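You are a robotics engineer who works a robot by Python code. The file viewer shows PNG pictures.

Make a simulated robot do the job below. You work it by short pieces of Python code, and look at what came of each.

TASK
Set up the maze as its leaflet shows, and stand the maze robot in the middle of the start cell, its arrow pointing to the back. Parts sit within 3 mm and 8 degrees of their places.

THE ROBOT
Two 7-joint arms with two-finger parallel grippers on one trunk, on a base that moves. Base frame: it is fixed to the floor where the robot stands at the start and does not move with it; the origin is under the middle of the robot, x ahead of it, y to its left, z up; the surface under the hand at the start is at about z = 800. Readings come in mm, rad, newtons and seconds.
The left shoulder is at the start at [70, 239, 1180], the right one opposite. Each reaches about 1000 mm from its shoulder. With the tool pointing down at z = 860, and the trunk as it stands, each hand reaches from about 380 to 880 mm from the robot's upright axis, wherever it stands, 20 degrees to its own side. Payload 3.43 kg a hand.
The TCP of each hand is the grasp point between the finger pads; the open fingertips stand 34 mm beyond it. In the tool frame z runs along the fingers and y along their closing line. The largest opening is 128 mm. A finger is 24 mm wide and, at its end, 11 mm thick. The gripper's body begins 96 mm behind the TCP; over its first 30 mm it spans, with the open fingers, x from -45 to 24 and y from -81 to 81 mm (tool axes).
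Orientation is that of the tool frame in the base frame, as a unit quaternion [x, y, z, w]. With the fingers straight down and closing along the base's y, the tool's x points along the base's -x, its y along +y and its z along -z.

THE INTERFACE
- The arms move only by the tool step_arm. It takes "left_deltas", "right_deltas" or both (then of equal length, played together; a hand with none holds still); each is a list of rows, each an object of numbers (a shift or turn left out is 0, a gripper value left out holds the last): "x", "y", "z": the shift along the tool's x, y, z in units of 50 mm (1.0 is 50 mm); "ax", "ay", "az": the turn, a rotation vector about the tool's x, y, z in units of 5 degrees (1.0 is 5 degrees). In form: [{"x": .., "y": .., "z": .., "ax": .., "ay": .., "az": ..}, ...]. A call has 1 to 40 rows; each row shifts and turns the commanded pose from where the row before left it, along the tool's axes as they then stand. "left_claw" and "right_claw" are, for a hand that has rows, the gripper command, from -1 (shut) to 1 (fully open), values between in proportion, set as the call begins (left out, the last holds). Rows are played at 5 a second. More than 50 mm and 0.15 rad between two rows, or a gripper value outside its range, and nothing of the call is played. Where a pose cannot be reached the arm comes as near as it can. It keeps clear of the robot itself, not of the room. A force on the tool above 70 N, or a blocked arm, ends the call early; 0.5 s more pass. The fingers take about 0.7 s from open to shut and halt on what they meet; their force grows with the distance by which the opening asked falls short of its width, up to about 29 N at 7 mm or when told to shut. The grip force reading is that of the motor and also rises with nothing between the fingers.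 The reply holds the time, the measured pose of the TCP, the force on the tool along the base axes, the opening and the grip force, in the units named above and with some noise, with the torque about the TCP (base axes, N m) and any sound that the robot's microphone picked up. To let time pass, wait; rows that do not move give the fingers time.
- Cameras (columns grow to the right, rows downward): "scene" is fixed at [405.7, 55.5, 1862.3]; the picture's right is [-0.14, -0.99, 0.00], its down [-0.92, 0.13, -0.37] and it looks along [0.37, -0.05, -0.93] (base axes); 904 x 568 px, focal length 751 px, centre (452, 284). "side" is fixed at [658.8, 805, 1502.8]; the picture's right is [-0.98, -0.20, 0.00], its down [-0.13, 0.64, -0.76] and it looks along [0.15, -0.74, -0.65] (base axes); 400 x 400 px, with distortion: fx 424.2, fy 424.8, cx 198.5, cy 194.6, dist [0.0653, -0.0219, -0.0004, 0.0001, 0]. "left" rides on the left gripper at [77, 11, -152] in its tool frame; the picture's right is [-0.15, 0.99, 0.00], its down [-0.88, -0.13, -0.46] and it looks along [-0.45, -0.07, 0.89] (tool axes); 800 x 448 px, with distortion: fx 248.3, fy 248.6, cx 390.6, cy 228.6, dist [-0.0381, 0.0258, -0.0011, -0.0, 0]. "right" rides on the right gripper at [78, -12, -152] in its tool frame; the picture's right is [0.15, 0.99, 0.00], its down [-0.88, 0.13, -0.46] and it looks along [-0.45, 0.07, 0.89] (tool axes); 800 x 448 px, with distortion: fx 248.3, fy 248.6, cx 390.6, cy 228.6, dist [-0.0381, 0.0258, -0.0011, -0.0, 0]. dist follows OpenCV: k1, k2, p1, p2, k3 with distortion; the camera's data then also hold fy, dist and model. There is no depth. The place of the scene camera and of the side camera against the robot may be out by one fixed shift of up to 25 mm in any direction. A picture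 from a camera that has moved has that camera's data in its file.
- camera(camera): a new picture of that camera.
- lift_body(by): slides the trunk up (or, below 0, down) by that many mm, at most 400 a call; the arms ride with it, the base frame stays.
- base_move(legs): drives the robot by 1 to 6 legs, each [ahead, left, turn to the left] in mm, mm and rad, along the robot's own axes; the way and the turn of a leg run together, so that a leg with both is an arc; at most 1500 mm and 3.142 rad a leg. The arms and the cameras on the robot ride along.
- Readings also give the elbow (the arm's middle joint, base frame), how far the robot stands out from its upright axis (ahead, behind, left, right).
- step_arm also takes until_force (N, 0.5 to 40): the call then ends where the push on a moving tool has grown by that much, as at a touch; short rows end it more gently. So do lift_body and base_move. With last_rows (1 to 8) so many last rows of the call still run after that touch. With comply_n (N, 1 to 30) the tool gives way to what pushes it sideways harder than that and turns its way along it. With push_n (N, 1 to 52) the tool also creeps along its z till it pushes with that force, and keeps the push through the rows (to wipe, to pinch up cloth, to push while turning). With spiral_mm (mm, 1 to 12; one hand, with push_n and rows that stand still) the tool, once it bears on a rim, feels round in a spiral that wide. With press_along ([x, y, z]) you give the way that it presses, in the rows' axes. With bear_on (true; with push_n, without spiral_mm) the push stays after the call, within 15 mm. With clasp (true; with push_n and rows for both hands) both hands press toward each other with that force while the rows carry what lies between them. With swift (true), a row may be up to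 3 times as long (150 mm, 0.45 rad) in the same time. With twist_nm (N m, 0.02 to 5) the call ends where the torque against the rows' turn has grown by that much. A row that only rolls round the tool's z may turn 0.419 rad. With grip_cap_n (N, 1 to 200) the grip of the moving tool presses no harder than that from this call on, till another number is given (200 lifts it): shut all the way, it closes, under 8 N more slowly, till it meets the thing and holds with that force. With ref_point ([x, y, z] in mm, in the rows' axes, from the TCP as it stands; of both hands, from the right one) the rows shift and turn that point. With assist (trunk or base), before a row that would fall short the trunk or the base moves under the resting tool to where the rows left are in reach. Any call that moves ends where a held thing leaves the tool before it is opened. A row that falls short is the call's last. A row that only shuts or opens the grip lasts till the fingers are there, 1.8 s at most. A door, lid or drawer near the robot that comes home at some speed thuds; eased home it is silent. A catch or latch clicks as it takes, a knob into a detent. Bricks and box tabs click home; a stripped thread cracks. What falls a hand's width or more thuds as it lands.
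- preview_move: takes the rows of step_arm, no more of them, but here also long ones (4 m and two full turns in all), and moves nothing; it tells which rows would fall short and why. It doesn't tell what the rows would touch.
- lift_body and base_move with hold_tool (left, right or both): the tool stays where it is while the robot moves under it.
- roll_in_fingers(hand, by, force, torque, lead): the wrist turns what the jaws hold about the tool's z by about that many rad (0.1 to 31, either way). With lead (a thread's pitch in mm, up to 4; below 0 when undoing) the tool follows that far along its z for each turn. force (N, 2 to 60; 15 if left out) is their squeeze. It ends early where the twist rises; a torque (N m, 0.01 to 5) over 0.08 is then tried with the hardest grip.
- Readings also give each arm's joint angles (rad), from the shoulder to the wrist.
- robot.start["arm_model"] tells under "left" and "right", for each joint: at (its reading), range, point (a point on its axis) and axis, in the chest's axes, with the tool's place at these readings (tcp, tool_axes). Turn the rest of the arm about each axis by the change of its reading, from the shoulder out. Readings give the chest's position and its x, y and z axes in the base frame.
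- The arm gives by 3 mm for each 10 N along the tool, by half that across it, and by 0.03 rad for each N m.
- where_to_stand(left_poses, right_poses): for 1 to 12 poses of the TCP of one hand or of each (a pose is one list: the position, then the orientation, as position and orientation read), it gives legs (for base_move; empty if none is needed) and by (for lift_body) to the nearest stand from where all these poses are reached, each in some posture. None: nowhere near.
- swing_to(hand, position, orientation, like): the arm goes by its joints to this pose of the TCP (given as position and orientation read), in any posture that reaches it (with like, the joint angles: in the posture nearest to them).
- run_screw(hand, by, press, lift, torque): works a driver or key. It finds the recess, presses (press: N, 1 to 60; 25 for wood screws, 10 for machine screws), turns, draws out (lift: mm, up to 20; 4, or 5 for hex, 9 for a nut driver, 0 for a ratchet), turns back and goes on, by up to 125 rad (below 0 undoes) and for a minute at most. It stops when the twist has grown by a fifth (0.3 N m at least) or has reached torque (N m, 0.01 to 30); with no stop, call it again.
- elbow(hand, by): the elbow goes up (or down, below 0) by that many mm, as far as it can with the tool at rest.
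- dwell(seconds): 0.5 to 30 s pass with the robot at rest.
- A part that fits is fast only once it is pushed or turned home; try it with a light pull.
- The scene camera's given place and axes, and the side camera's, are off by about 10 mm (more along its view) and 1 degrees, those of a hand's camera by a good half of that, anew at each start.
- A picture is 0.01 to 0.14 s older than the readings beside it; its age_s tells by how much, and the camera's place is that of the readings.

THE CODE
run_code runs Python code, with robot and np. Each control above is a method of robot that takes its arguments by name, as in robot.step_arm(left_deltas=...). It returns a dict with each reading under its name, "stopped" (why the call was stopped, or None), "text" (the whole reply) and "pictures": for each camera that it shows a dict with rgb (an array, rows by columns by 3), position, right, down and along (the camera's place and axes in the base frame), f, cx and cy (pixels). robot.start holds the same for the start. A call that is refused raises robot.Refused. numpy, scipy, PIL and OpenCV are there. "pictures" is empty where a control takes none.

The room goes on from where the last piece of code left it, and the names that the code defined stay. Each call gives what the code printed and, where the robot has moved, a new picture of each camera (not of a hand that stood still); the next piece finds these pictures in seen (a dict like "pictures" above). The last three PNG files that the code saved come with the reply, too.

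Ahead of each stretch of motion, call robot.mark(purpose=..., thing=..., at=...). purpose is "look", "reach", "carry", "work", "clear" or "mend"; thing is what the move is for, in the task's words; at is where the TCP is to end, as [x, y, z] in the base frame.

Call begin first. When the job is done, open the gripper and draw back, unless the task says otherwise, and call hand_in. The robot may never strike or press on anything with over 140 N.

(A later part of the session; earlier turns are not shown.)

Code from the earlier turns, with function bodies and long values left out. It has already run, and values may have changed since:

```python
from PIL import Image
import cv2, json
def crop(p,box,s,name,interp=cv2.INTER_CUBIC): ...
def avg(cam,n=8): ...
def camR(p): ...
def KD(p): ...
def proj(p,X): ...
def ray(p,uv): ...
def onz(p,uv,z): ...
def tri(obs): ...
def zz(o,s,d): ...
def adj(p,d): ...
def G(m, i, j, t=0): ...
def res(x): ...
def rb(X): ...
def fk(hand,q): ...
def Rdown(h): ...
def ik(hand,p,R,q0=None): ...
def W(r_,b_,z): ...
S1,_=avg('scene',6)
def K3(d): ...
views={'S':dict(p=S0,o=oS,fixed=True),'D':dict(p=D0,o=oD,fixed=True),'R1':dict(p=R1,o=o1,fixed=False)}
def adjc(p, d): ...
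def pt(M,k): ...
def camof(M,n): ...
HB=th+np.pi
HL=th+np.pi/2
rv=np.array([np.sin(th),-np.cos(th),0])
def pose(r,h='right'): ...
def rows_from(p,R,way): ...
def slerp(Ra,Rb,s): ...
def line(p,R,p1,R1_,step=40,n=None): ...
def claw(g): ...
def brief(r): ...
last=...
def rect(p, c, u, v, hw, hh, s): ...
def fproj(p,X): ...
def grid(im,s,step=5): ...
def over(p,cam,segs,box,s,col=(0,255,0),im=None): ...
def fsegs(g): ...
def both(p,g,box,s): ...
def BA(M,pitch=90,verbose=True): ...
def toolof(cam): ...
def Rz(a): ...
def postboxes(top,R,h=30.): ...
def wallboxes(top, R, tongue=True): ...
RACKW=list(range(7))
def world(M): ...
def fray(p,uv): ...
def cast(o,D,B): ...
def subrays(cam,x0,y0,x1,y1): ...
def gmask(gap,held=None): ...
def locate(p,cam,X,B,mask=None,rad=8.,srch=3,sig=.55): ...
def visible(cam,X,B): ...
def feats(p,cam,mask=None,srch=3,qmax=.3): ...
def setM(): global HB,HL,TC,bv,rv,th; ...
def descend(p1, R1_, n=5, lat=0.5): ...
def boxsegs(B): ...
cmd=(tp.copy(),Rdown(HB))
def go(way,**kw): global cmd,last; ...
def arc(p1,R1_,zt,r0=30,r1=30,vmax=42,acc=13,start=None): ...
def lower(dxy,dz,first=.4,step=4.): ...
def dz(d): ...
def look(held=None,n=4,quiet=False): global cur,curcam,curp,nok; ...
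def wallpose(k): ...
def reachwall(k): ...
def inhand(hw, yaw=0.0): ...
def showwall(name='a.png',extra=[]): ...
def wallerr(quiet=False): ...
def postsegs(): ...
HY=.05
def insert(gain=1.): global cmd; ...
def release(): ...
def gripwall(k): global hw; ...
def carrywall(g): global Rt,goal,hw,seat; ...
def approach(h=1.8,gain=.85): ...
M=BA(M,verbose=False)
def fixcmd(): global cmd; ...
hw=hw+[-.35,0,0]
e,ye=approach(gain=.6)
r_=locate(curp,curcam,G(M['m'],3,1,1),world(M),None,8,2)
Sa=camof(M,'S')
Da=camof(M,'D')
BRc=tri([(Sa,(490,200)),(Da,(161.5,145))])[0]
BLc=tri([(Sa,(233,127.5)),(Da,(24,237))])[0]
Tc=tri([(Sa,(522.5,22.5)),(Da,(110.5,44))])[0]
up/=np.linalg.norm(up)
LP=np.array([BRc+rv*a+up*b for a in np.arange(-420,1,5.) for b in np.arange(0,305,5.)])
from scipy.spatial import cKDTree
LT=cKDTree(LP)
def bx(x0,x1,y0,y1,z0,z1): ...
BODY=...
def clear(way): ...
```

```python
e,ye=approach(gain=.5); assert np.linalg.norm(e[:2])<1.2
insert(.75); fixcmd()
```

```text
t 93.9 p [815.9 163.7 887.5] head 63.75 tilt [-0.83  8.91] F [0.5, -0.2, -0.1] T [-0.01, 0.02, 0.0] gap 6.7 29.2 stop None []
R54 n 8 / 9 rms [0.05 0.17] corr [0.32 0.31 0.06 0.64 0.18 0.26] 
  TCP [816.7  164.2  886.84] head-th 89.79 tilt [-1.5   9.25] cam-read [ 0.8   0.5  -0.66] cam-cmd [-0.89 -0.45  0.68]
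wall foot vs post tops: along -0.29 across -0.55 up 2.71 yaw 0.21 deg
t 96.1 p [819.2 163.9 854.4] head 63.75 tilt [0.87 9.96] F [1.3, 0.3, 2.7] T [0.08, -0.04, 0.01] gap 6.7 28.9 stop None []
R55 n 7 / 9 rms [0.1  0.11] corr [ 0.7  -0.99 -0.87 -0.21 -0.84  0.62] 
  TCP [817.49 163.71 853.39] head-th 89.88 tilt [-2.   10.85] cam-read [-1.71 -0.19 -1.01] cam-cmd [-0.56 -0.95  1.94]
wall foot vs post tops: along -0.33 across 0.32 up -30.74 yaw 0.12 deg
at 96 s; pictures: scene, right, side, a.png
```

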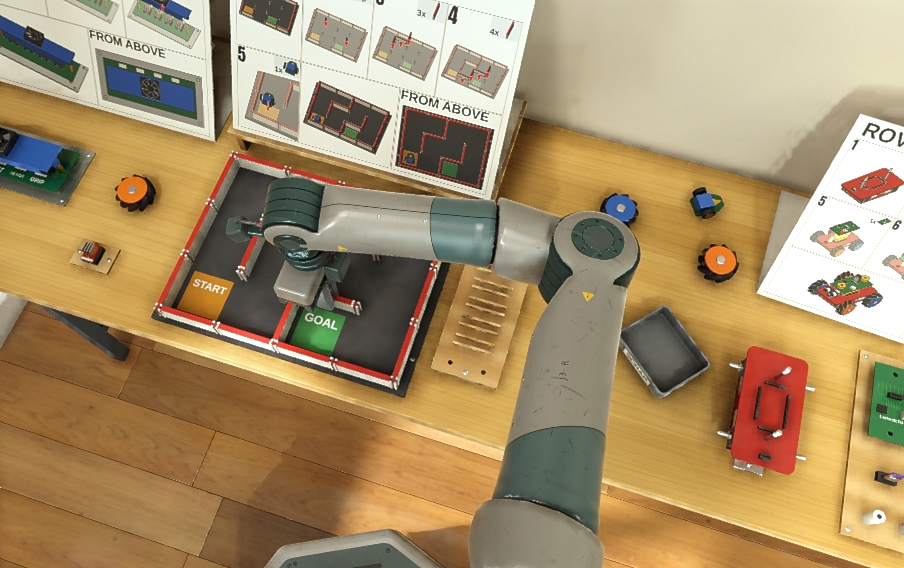

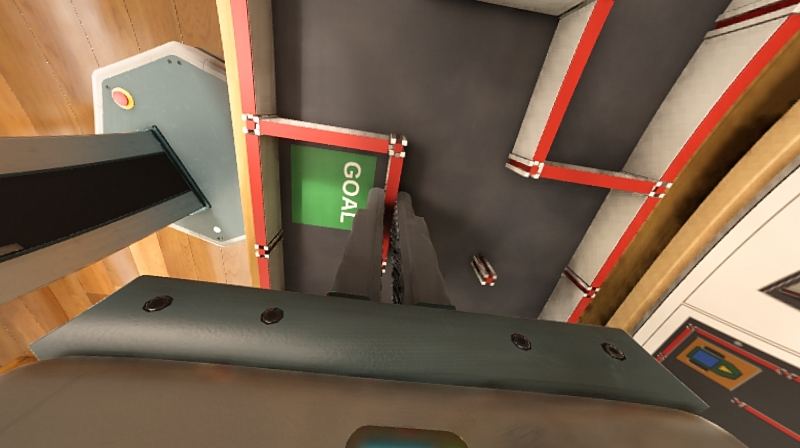

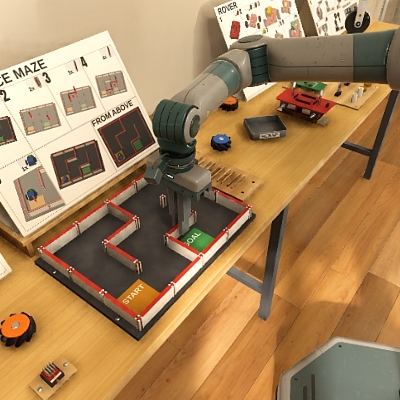

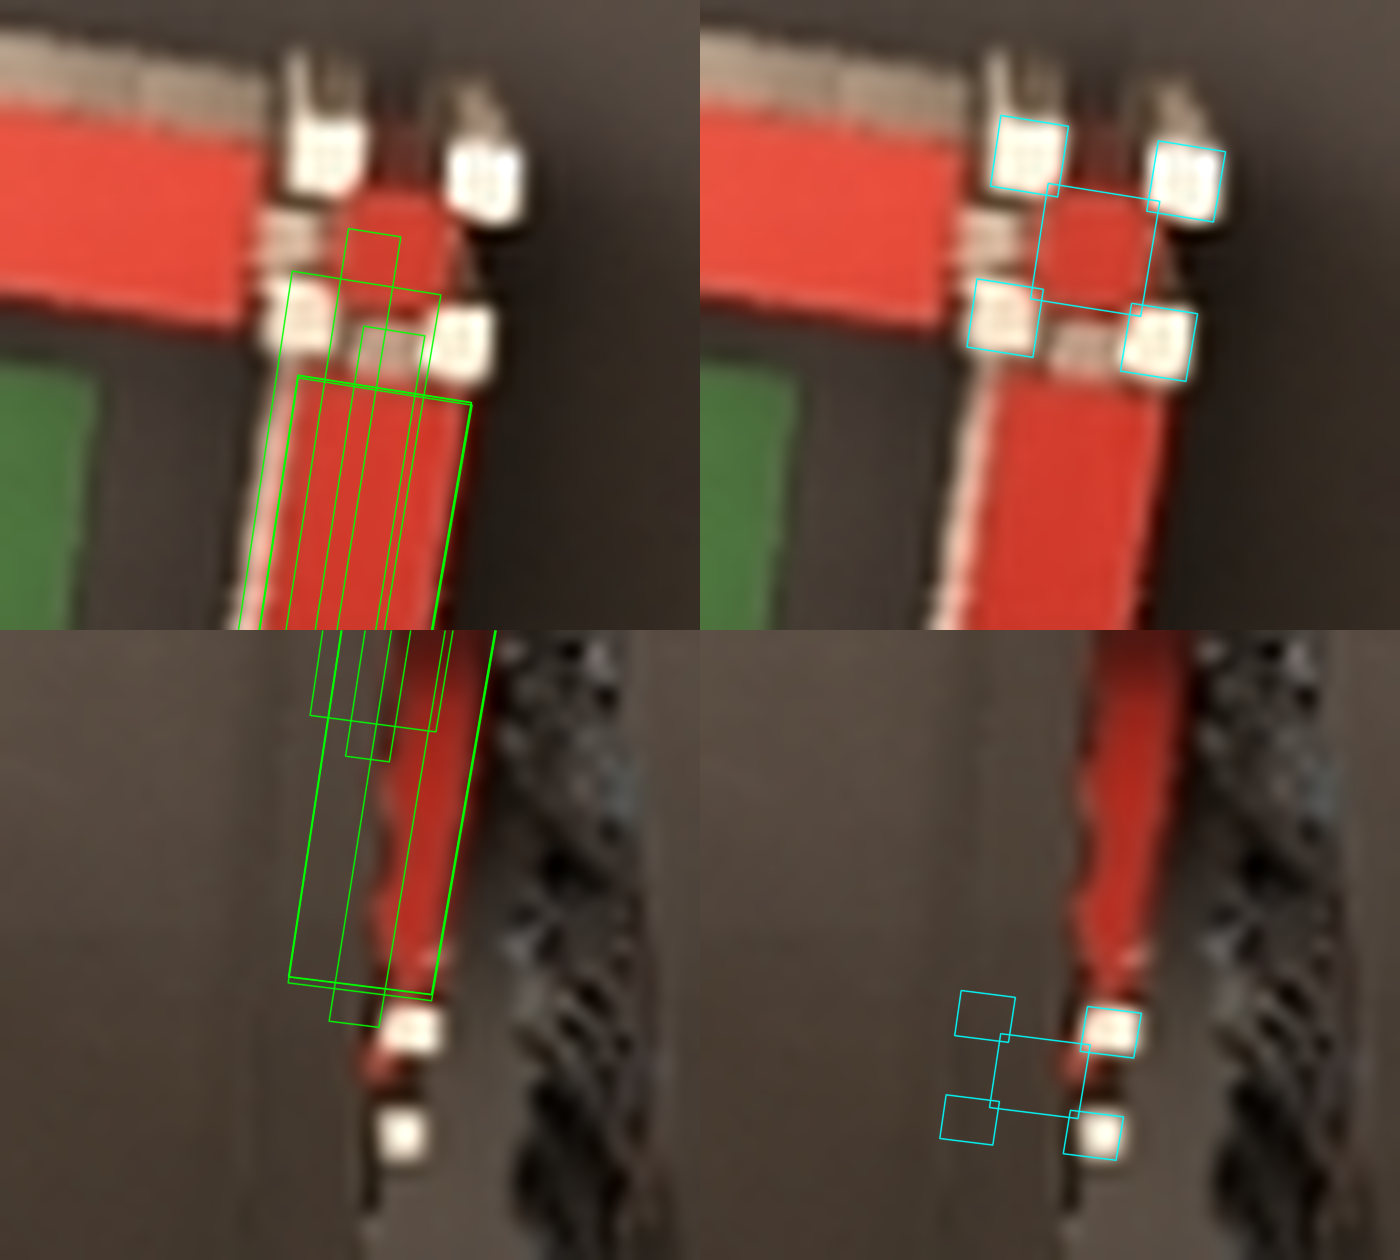

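```python
release()
X,a=wallpose(6); tp=X+[-1.2,.3,16.5]
way=arc(tp,Rdown(HL),902,r0=22,r1=22); print('clear',clear(way))
pv=robot.preview_move(right_deltas=rows_from(*cmd,way))['text']; assert 'short' not in pv,pv
robot.mark(purpose='reach',thing='last wall in the rack',at=tp.tolist())
go(way); look(); hw=cur[1].T@(X-cur[0]); print('wall in tool',hw); assert abs(hw-[0,0,16]).max()<2.5
PW7=(curp,curcam)
go([cmd],right_claw=-1); RACKW.remove(6); hw[1]=HY; assert 6<last['right_finger_gap']<8.5
carrywall((3,1.5))
```

```text
t 96.8 p [816.6 164.6 852.6] head 63.75 tilt [-0.83  8.91] F [0.2, 1.3, 0.1] T [-0.02, 0.02, 0.0] gap 20.0 0.1 stop None []
clear 15.790364188413742
t 99.8 p [ 887.6 -119.1  856.1] head 63.75 tilt [-0.83  8.91] F [0.7, 0.3, -0.2] T [0.04, -0.01, 0.01] gap 20.0 0.1 stop None []
R57 n 4 / 4 rms [0.06 0.08] corr [-0.06  0.2  -0.12  0.69  1.81 -0.52] 
  TCP [ 886.99 -120.71  854.1 ] head-th 89.79 tilt [-1.41  9.91] cam-read [-0.61 -1.61 -2.  ] cam-cmd [ 0.21 -0.25 -0.29]
wall in tool [ 0.26  1.   16.21]
t 100.4 p [ 888.1 -119.7  855.3] head 64.33 tilt [-0.87  8.91] F [0.8, -0.9, 1.1] T [0.03, 0.0, 0.02] gap 6.9 28.5 stop None []
t 104.2 p [838.6 104.  891.7] head 153.99 tilt [-0.75 14.55] F [-0.4, 0.7, -0.1] T [0.01, -0.01, 0.0] gap 6.9 29.5 stop None []
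R58 n 15 / 15 rms [0.09 0.11] corr [-0.41 -0.55 -0.89 -1.28 -1.44 -0.53] 
  TCP [838.52 104.33 889.74] head-th 180.09 tilt [-0.18  8.19] cam-read [-0.08  0.33 -1.96] cam-cmd [0.44 0.22 0.3 ]
ends [(array([-0.23, -0.15, -0.  ]), np.float64(0.09)), (array([-2.05, -1.21, -0.  ]), np.float64(0.09))]
wall foot vs post tops: along -0.60 across 0.72 up 5.30 yaw -0.09 deg
at 104 s; pictures: scene, right, side, c.png, a.png
```

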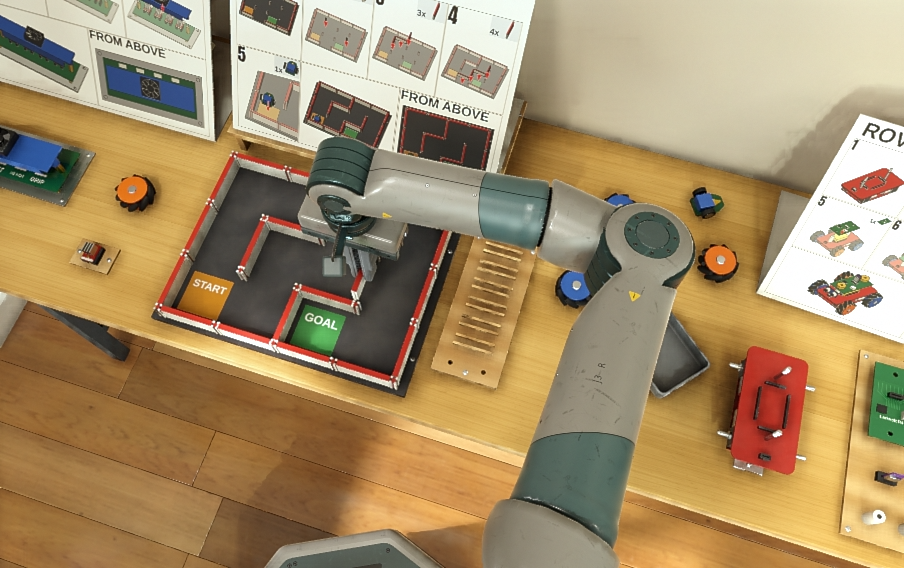

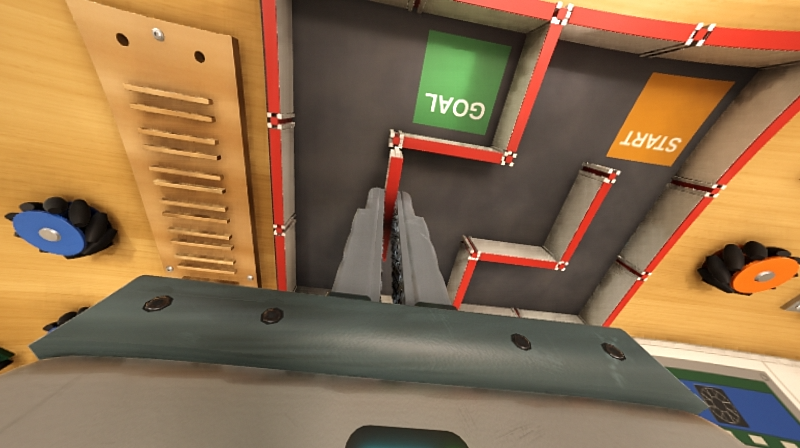

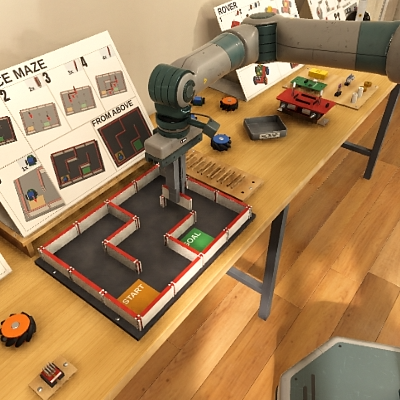

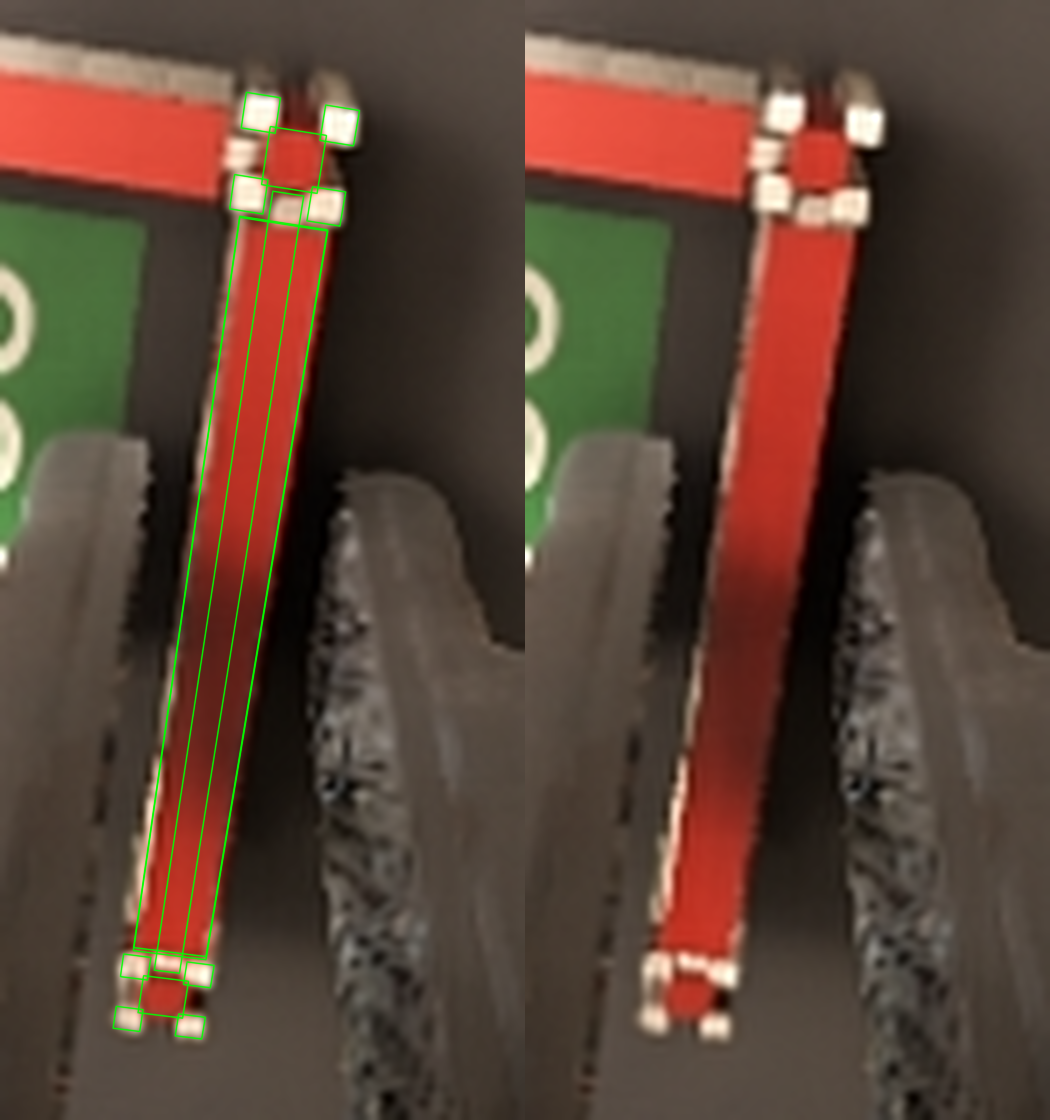

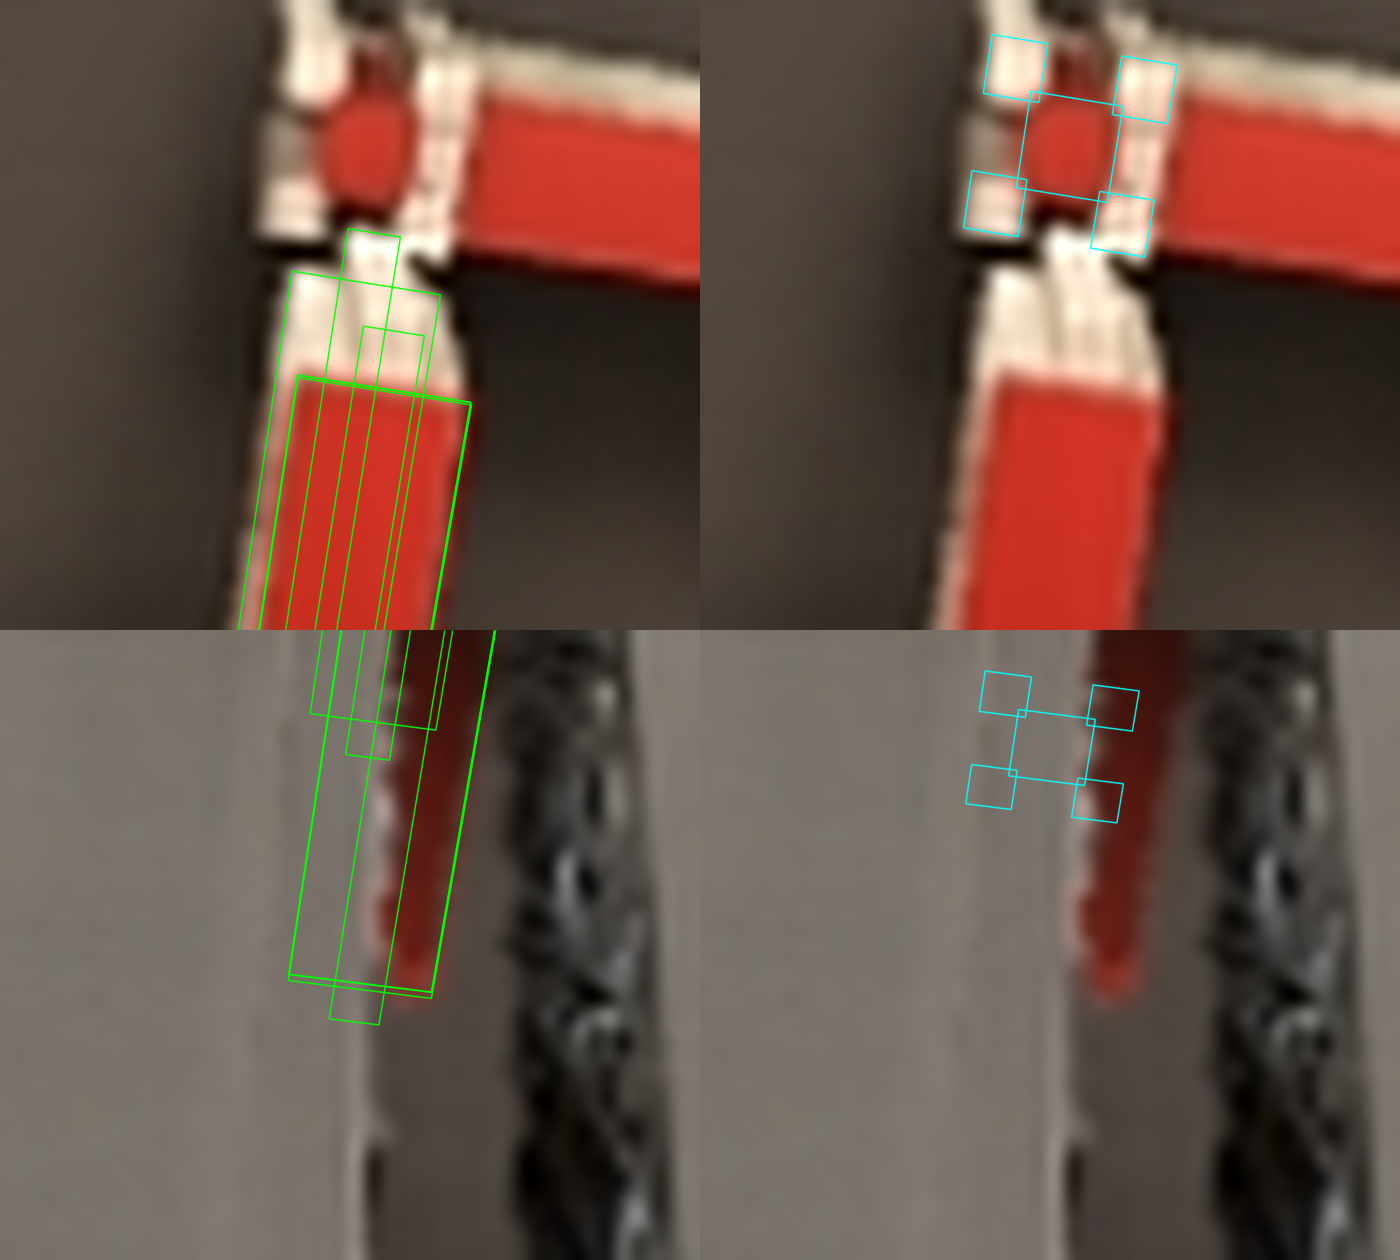

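```python
e,ye=approach(gain=.6); assert np.linalg.norm(e[:2])<1.2
insert(.7); fixcmd()
print([n for n in views][-12:])
```

```text
t 105.1 p [837.6 103.9 887.3] head 153.87 tilt [ 2.71 11.69] F [-0.3, -0.3, 0.2] T [0.01, -0.02, -0.05] gap 6.9 29.5 stop None []
R59 n 14 / 14 rms [0.09 0.09] corr [-0.3  -0.98 -0.03  0.58 -0.11 -1.19] 
  TCP [837.71 103.12 886.48] head-th 180.03 tilt [-0.43  7.99] cam-read [ 0.11 -0.78 -0.82] cam-cmd [ 0.15 -0.76  0.53]
wall foot vs post tops: along -0.40 across -0.73 up 2.03 yaw -0.03 deg
t 107.7 p [838.  105.3 855.1] head 153.87 tilt [ 2.71 11.69] F [-0.5, 0.1, 0.3] T [-0.01, -0.01, -0.02] gap 6.9 29.3 stop stopped in row 9 (right hand): the force on the tool changed by as much as was asked; the commanded pose now lies on the row's line, as far along as the tool got ["stopped in row 9 (right hand): the force on the tool changed by as much as was asked; the commanded pose now lies on the row's line, as far along as the tool got"]
R60 n 12 / 12 rms [0.1  0.08] corr [-0.69 -0.65  0.59  0.42 -0.11 -1.79] 
  TCP [836.79 104.4  854.58] head-th 180.03 tilt [-0.07  8.06] cam-read [-1.21 -0.9  -0.52] cam-cmd [-0.74 -0.07  2.67]
wall foot vs post tops: along 0.97 across 0.02 up -29.86 yaw -0.03 deg
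['R49', 'R50', 'R51', 'R52', 'R53', 'R54', 'R55', 'R56', 'R57', 'R58', 'R59', 'R60']
at 108 s; pictures: scene, right, side, a.png
```

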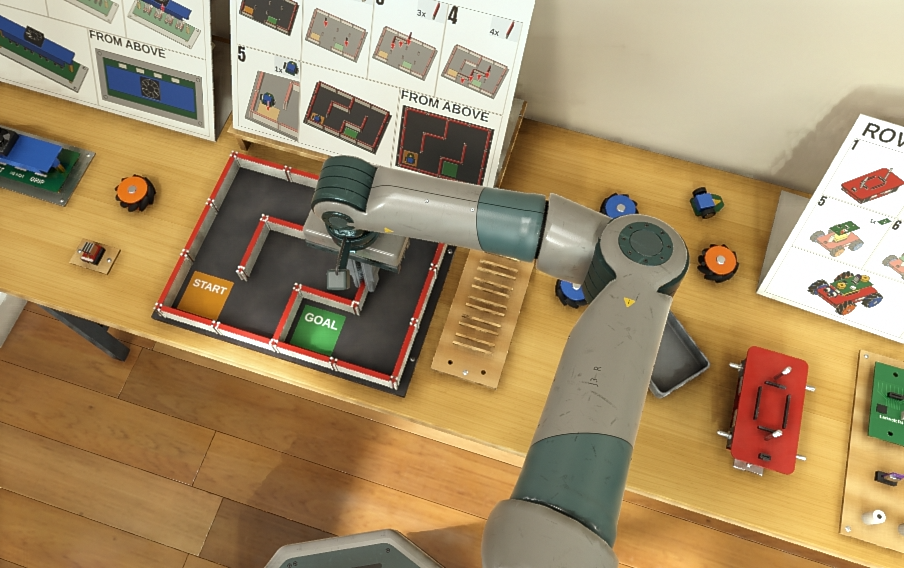

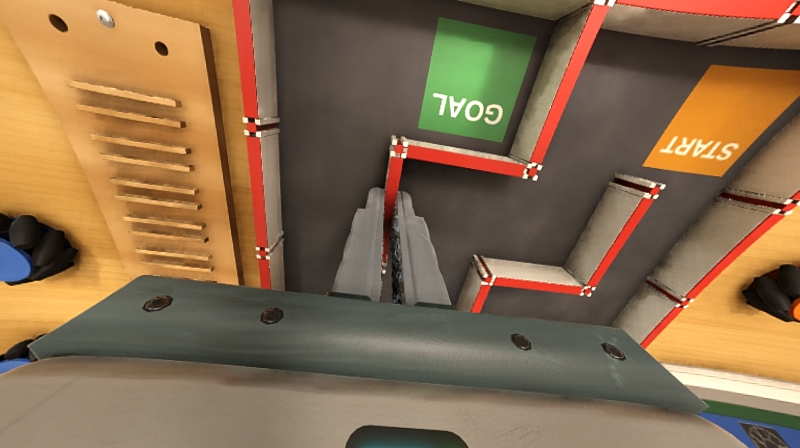

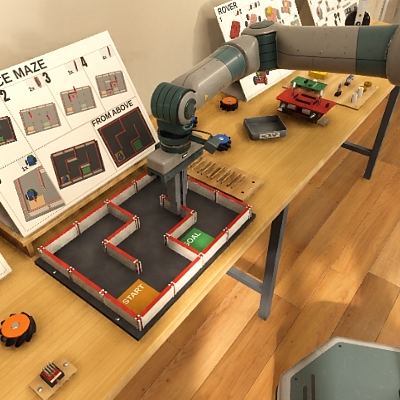

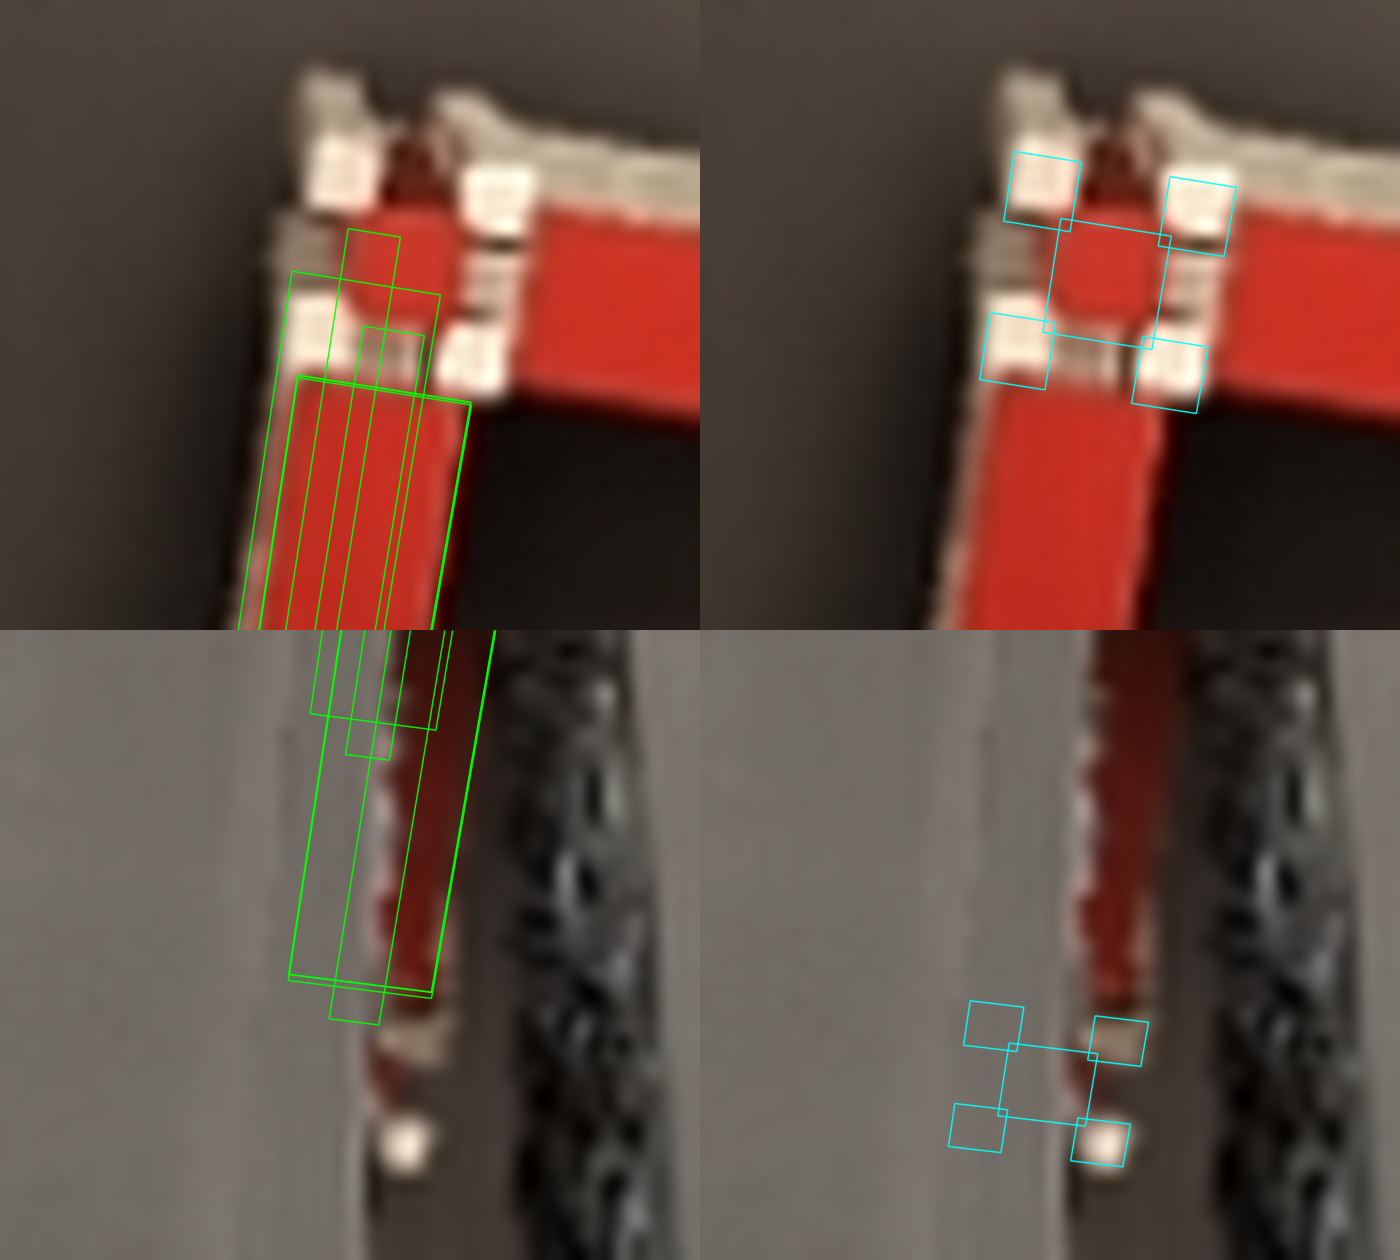

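```python
release()
nrm=np.cross(rv,up)
def onleaf(cam,uv):
    d=fray(cam,np.array([uv],float))[0]; return cam['position']+d*((BRc-cam['position'])@nrm)/(d@nrm)
ims=[]
for n,uv in [('R55',(713,365)),('R56',(713,365)),('R53',(652,320)),('S',(410,158))]:
    cam=camof(M,n); c=onleaf(cam,uv); print(n,rb(c)); ims.append(rect(cam,c,rv,up,22,22,14))
Image.fromarray(np.vstack([np.hstack(ims[:2]),np.hstack(ims[2:])])).save('a.png')
c1=camof(M,'R1')
sm=zz((670,170),12,dict(rn=(372,452),fn=(537,425),rf=(313,306),ff=(478,278),tip=(612,375),pn=(318,555),pf=(240,365),nn=(652,420),nf=(607,318)))
rm=zz((115,145),12,dict(rn=(425,300),fn=(252,288),rf=(487,474),ff=(312,456),tip=(218,340),pn=(562,245),pf=(622,462),nn=(184,272),nf=(232,390)))
MP={}
for k in sm: X,e=tri([(Sa,sm[k]),(c1,rm[k])]); MP[k]=X; print(k,X,e)
Image.fromarray(PW7[0]['rgb']).save('b.png')
```

```text
t 108.3 p [836.8 103.8 854.7] head 153.87 tilt [2.26 9.74] F [-0.2, 0.2, -0.1] T [0.0, 0.0, 0.0] gap 20.0 0.0 stop None []
R55 [[-450.  893.  887.]]
R56 [[-450.  893.  886.]]
R53 [[-452.  892.  885.]]
S [[-453.  892.  885.]]
rn [ 886.02 -424.68  820.2 ] [array([-0. ,  0.4]), array([-0.2,  0.4])]
fn [ 888.75 -448.8   817.14] [array([-0. ,  0.1]), array([-0. ,  0.1])]
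rf [ 909.6  -423.83  818.92] [array([ 0., -0.]), array([ 0., -0.])]
ff [ 911.08 -446.97  817.99] [array([ 0. , -0.1]), array([ 0. , -0.1])]
tip [ 901.2  -466.94  804.87] [array([ 0. , -0.3]), array([ 0.1, -0.3])]
pn [ 882.48 -423.1   799.29] [array([-0. ,  0.2]), array([-0.1,  0.2])]
pf [ 911.48 -419.72  801.97] [array([ 0. , -0.4]), array([ 0.1, -0.4])]
nn [ 893.7  -470.81  803.05] [array([-0. ,  0.3]), array([-0.1,  0.3])]
nf [ 909.75 -469.32  803.21] [array([-0. ,  0.1]), array([-0. ,  0.1])]
at 108 s; pictures: scene, right, side, c.png, a.png, b.png
```

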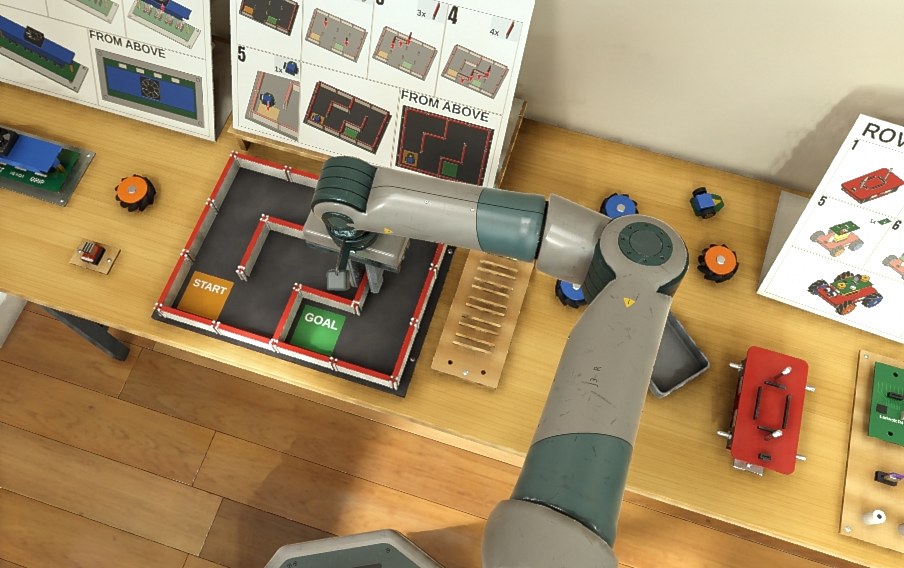

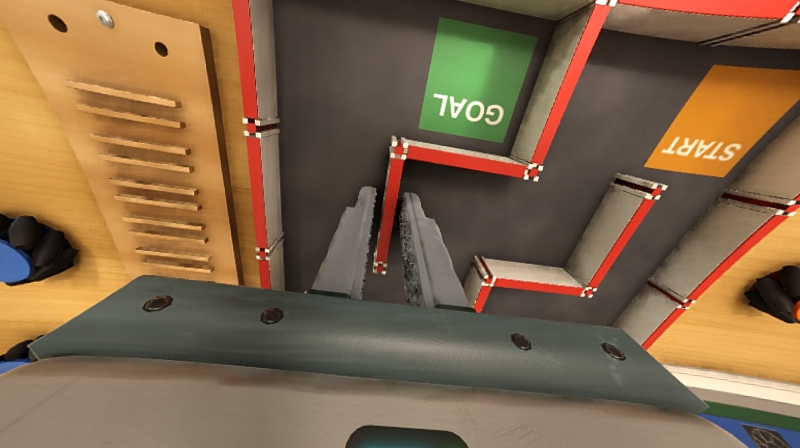

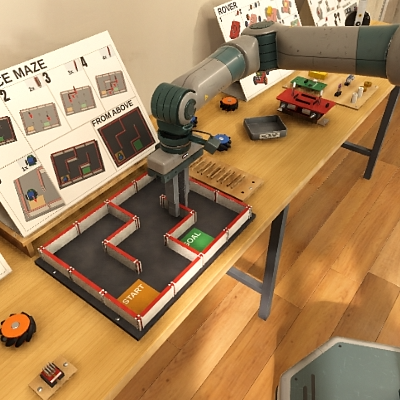

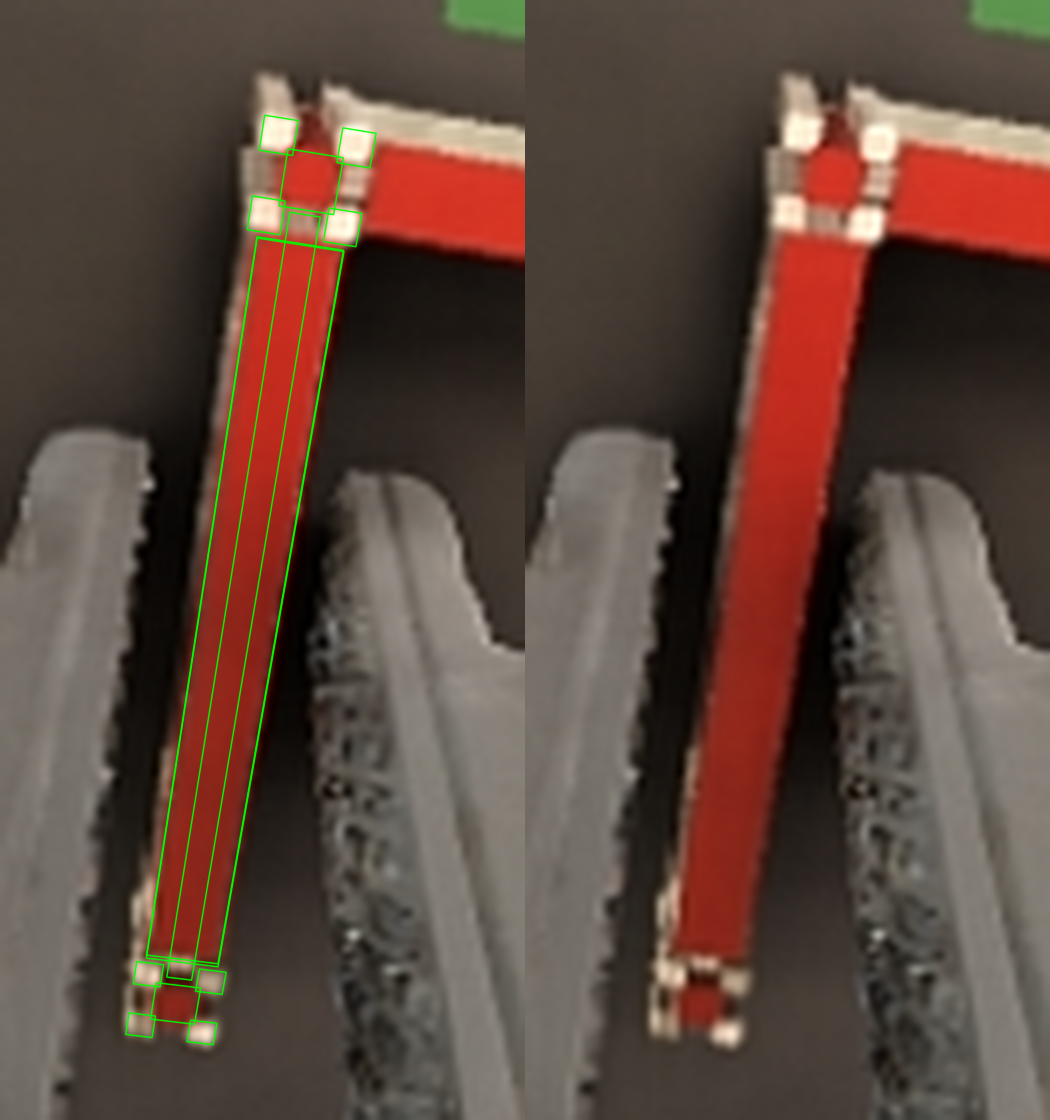

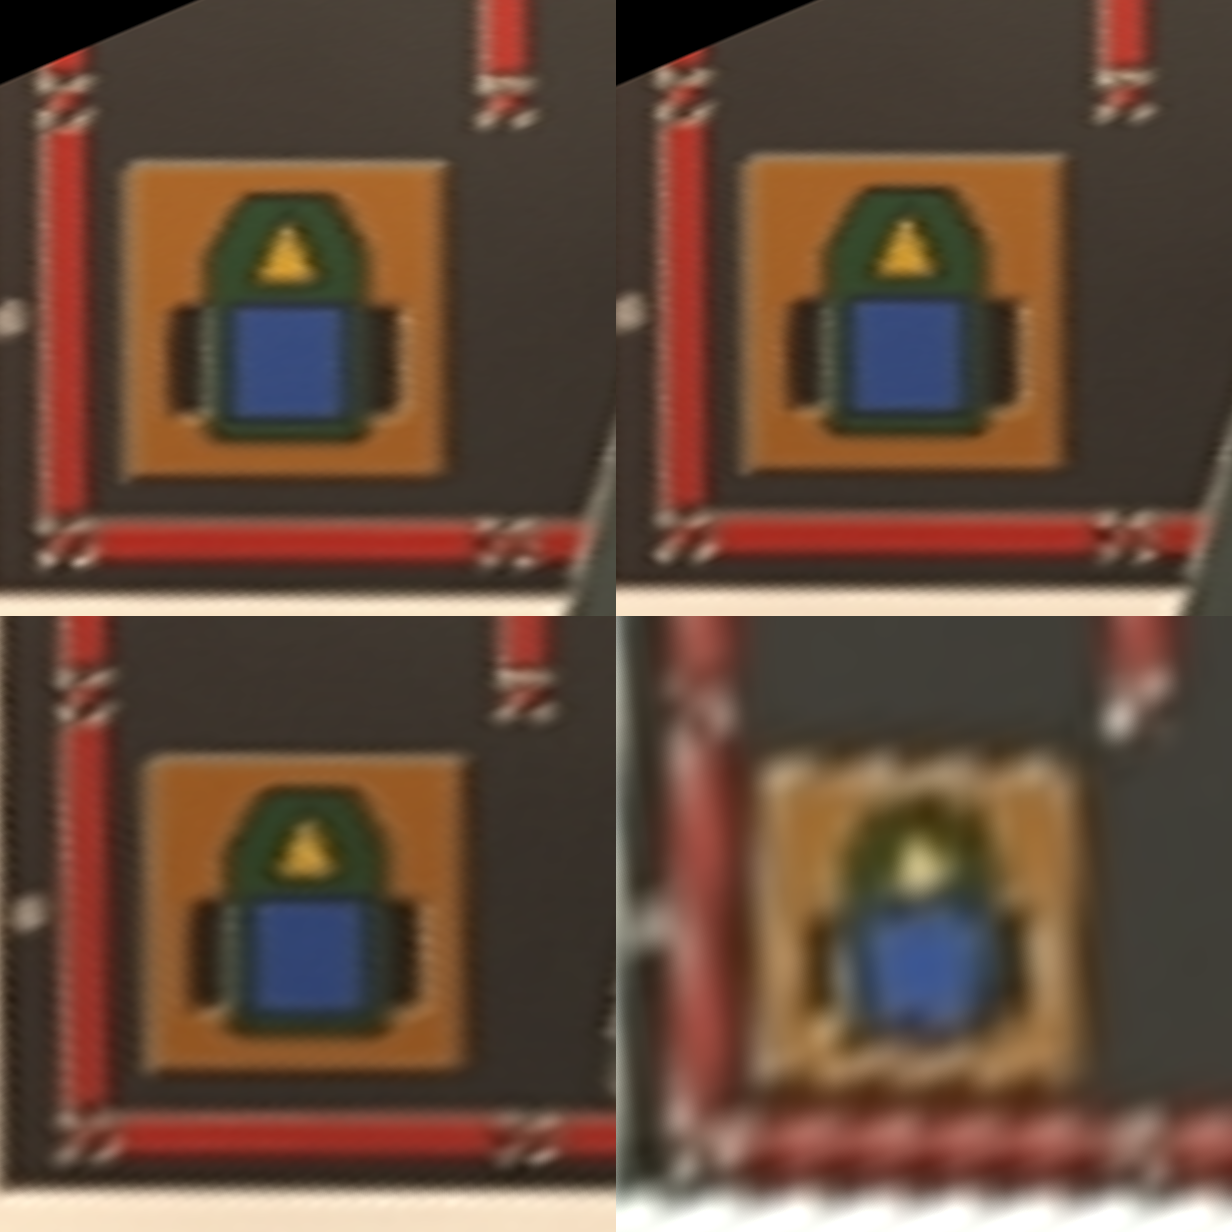

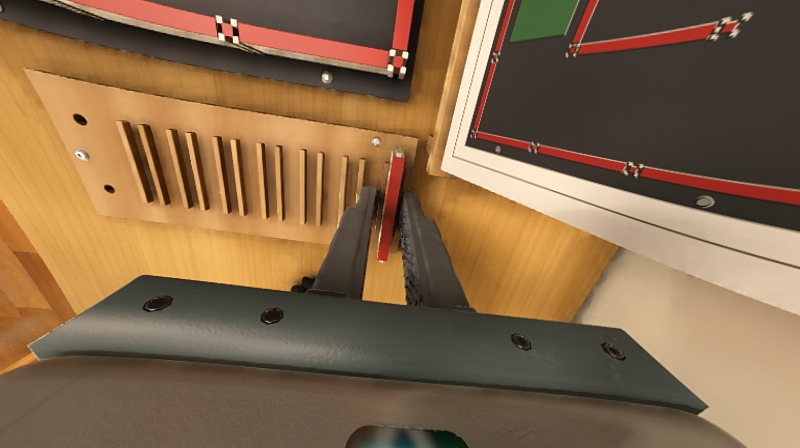

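```python
print('table back edge',rb(onz(Sa,[(530,119),(650,151),(780,186)],800)))
print('rover leaflet',rb(onz(Sa,[(757,293),(782,191)],800)),rb(tri([(Sa,(861,114)),(Da,(214,7))])[0]),tri([(Sa,(861,114)),(Da,(214,7))])[1])
print('wheels',[rb(tri([(Sa,a),(c1,b)])[0]) for a,b in [((620.5,210),(230,190)),((720.5,261),(124.5,104.5)),((576.5,286),(288,127))]])
hm=np.radians(-86.5); box=np.array([898,-434.5,820.]); print(rb(box))
for h in (hm+np.pi/2,hm+np.pi):
    way=arc(box+[0,0,34+18],Rdown(h),905,22,22)
    Pn=np.vstack([p+BODY@R.T for p,R in way]); print(np.degrees(h),len(way),clear(way),rb(Pn).max(0),robot.preview_move(right_deltas=rows_from(*cmd,way))['text'])
```

```text
table back edge [[-307. 1074.  800.]
 [-102. 1074.  800.]
 [ 112. 1074.  800.]]
rover leaflet [[ 104.  876.  800.]
 [ 116. 1065.  800.]] [[ 112. 1022. 1065.]] [array([0. , 0.4]), array([-0.1, -0.1])]
wheels [array([[-127.,  936.,  829.]]), array([[ 37., 901., 822.]]), array([[-161.,  797.,  815.]])]
[[ -4. 998. 820.]]
3.4999999999999987 24 44.36296010186629 [  88. 1102. 1215.] every row is in reach
93.5 18 41.81875922420908 [  84. 1090. 1215.] every row is in reach
at 108 s; pictures: scene, side
```

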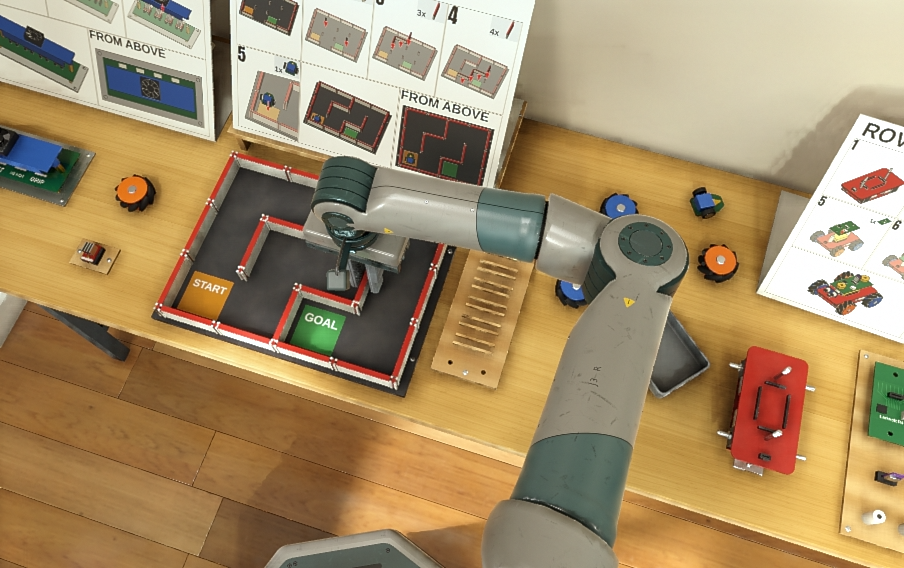

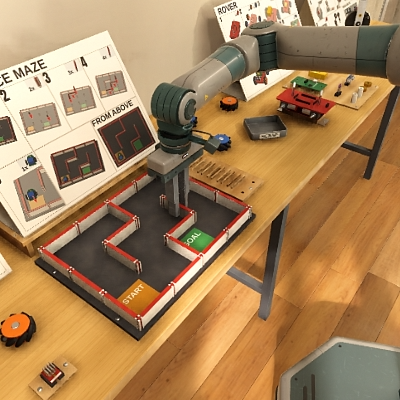

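```python
L2,_=avg('left',6); crop(L2,(0,0,400,400),3,'a.png',cv2.INTER_LANCZOS4)
p,R=toolof(camof(M,'R1'))
def wire(x0,x1,y0,y1,z0,z1):
    s=[[(x0,y0,z),(x1,y0,z),(x1,y1,z),(x0,y1,z),(x0,y0,z)] for z in(z0,z1)]+[[(x,y,z0),(x,y,z1)] for x in(x0,x1) for y in(y0,y1)]
    return s
sg=[[p+R@np.array(q) for q in s] for s in wire(-24,24,-81,81,-126,-96)]
a=over(S1,Sa,sg,(390,90,580,250),6)
Image.fromarray(a).save('b.png')
p,R=cur; sg=[[p+R@np.array(q) for q in s] for s in wire(-24,24,-81,81,-126,-96)]
Sn,_=avg('scene',4); Dn,_=avg('side',4)
Image.fromarray(np.hstack([over(Sn,Sa,sg,(290,190,430,310),5),over(Dn,Da,sg,(130,100,230,200),6)])).save('c.png')
```

```text
at 108 s; pictures: a.png, b.png, c.png
```

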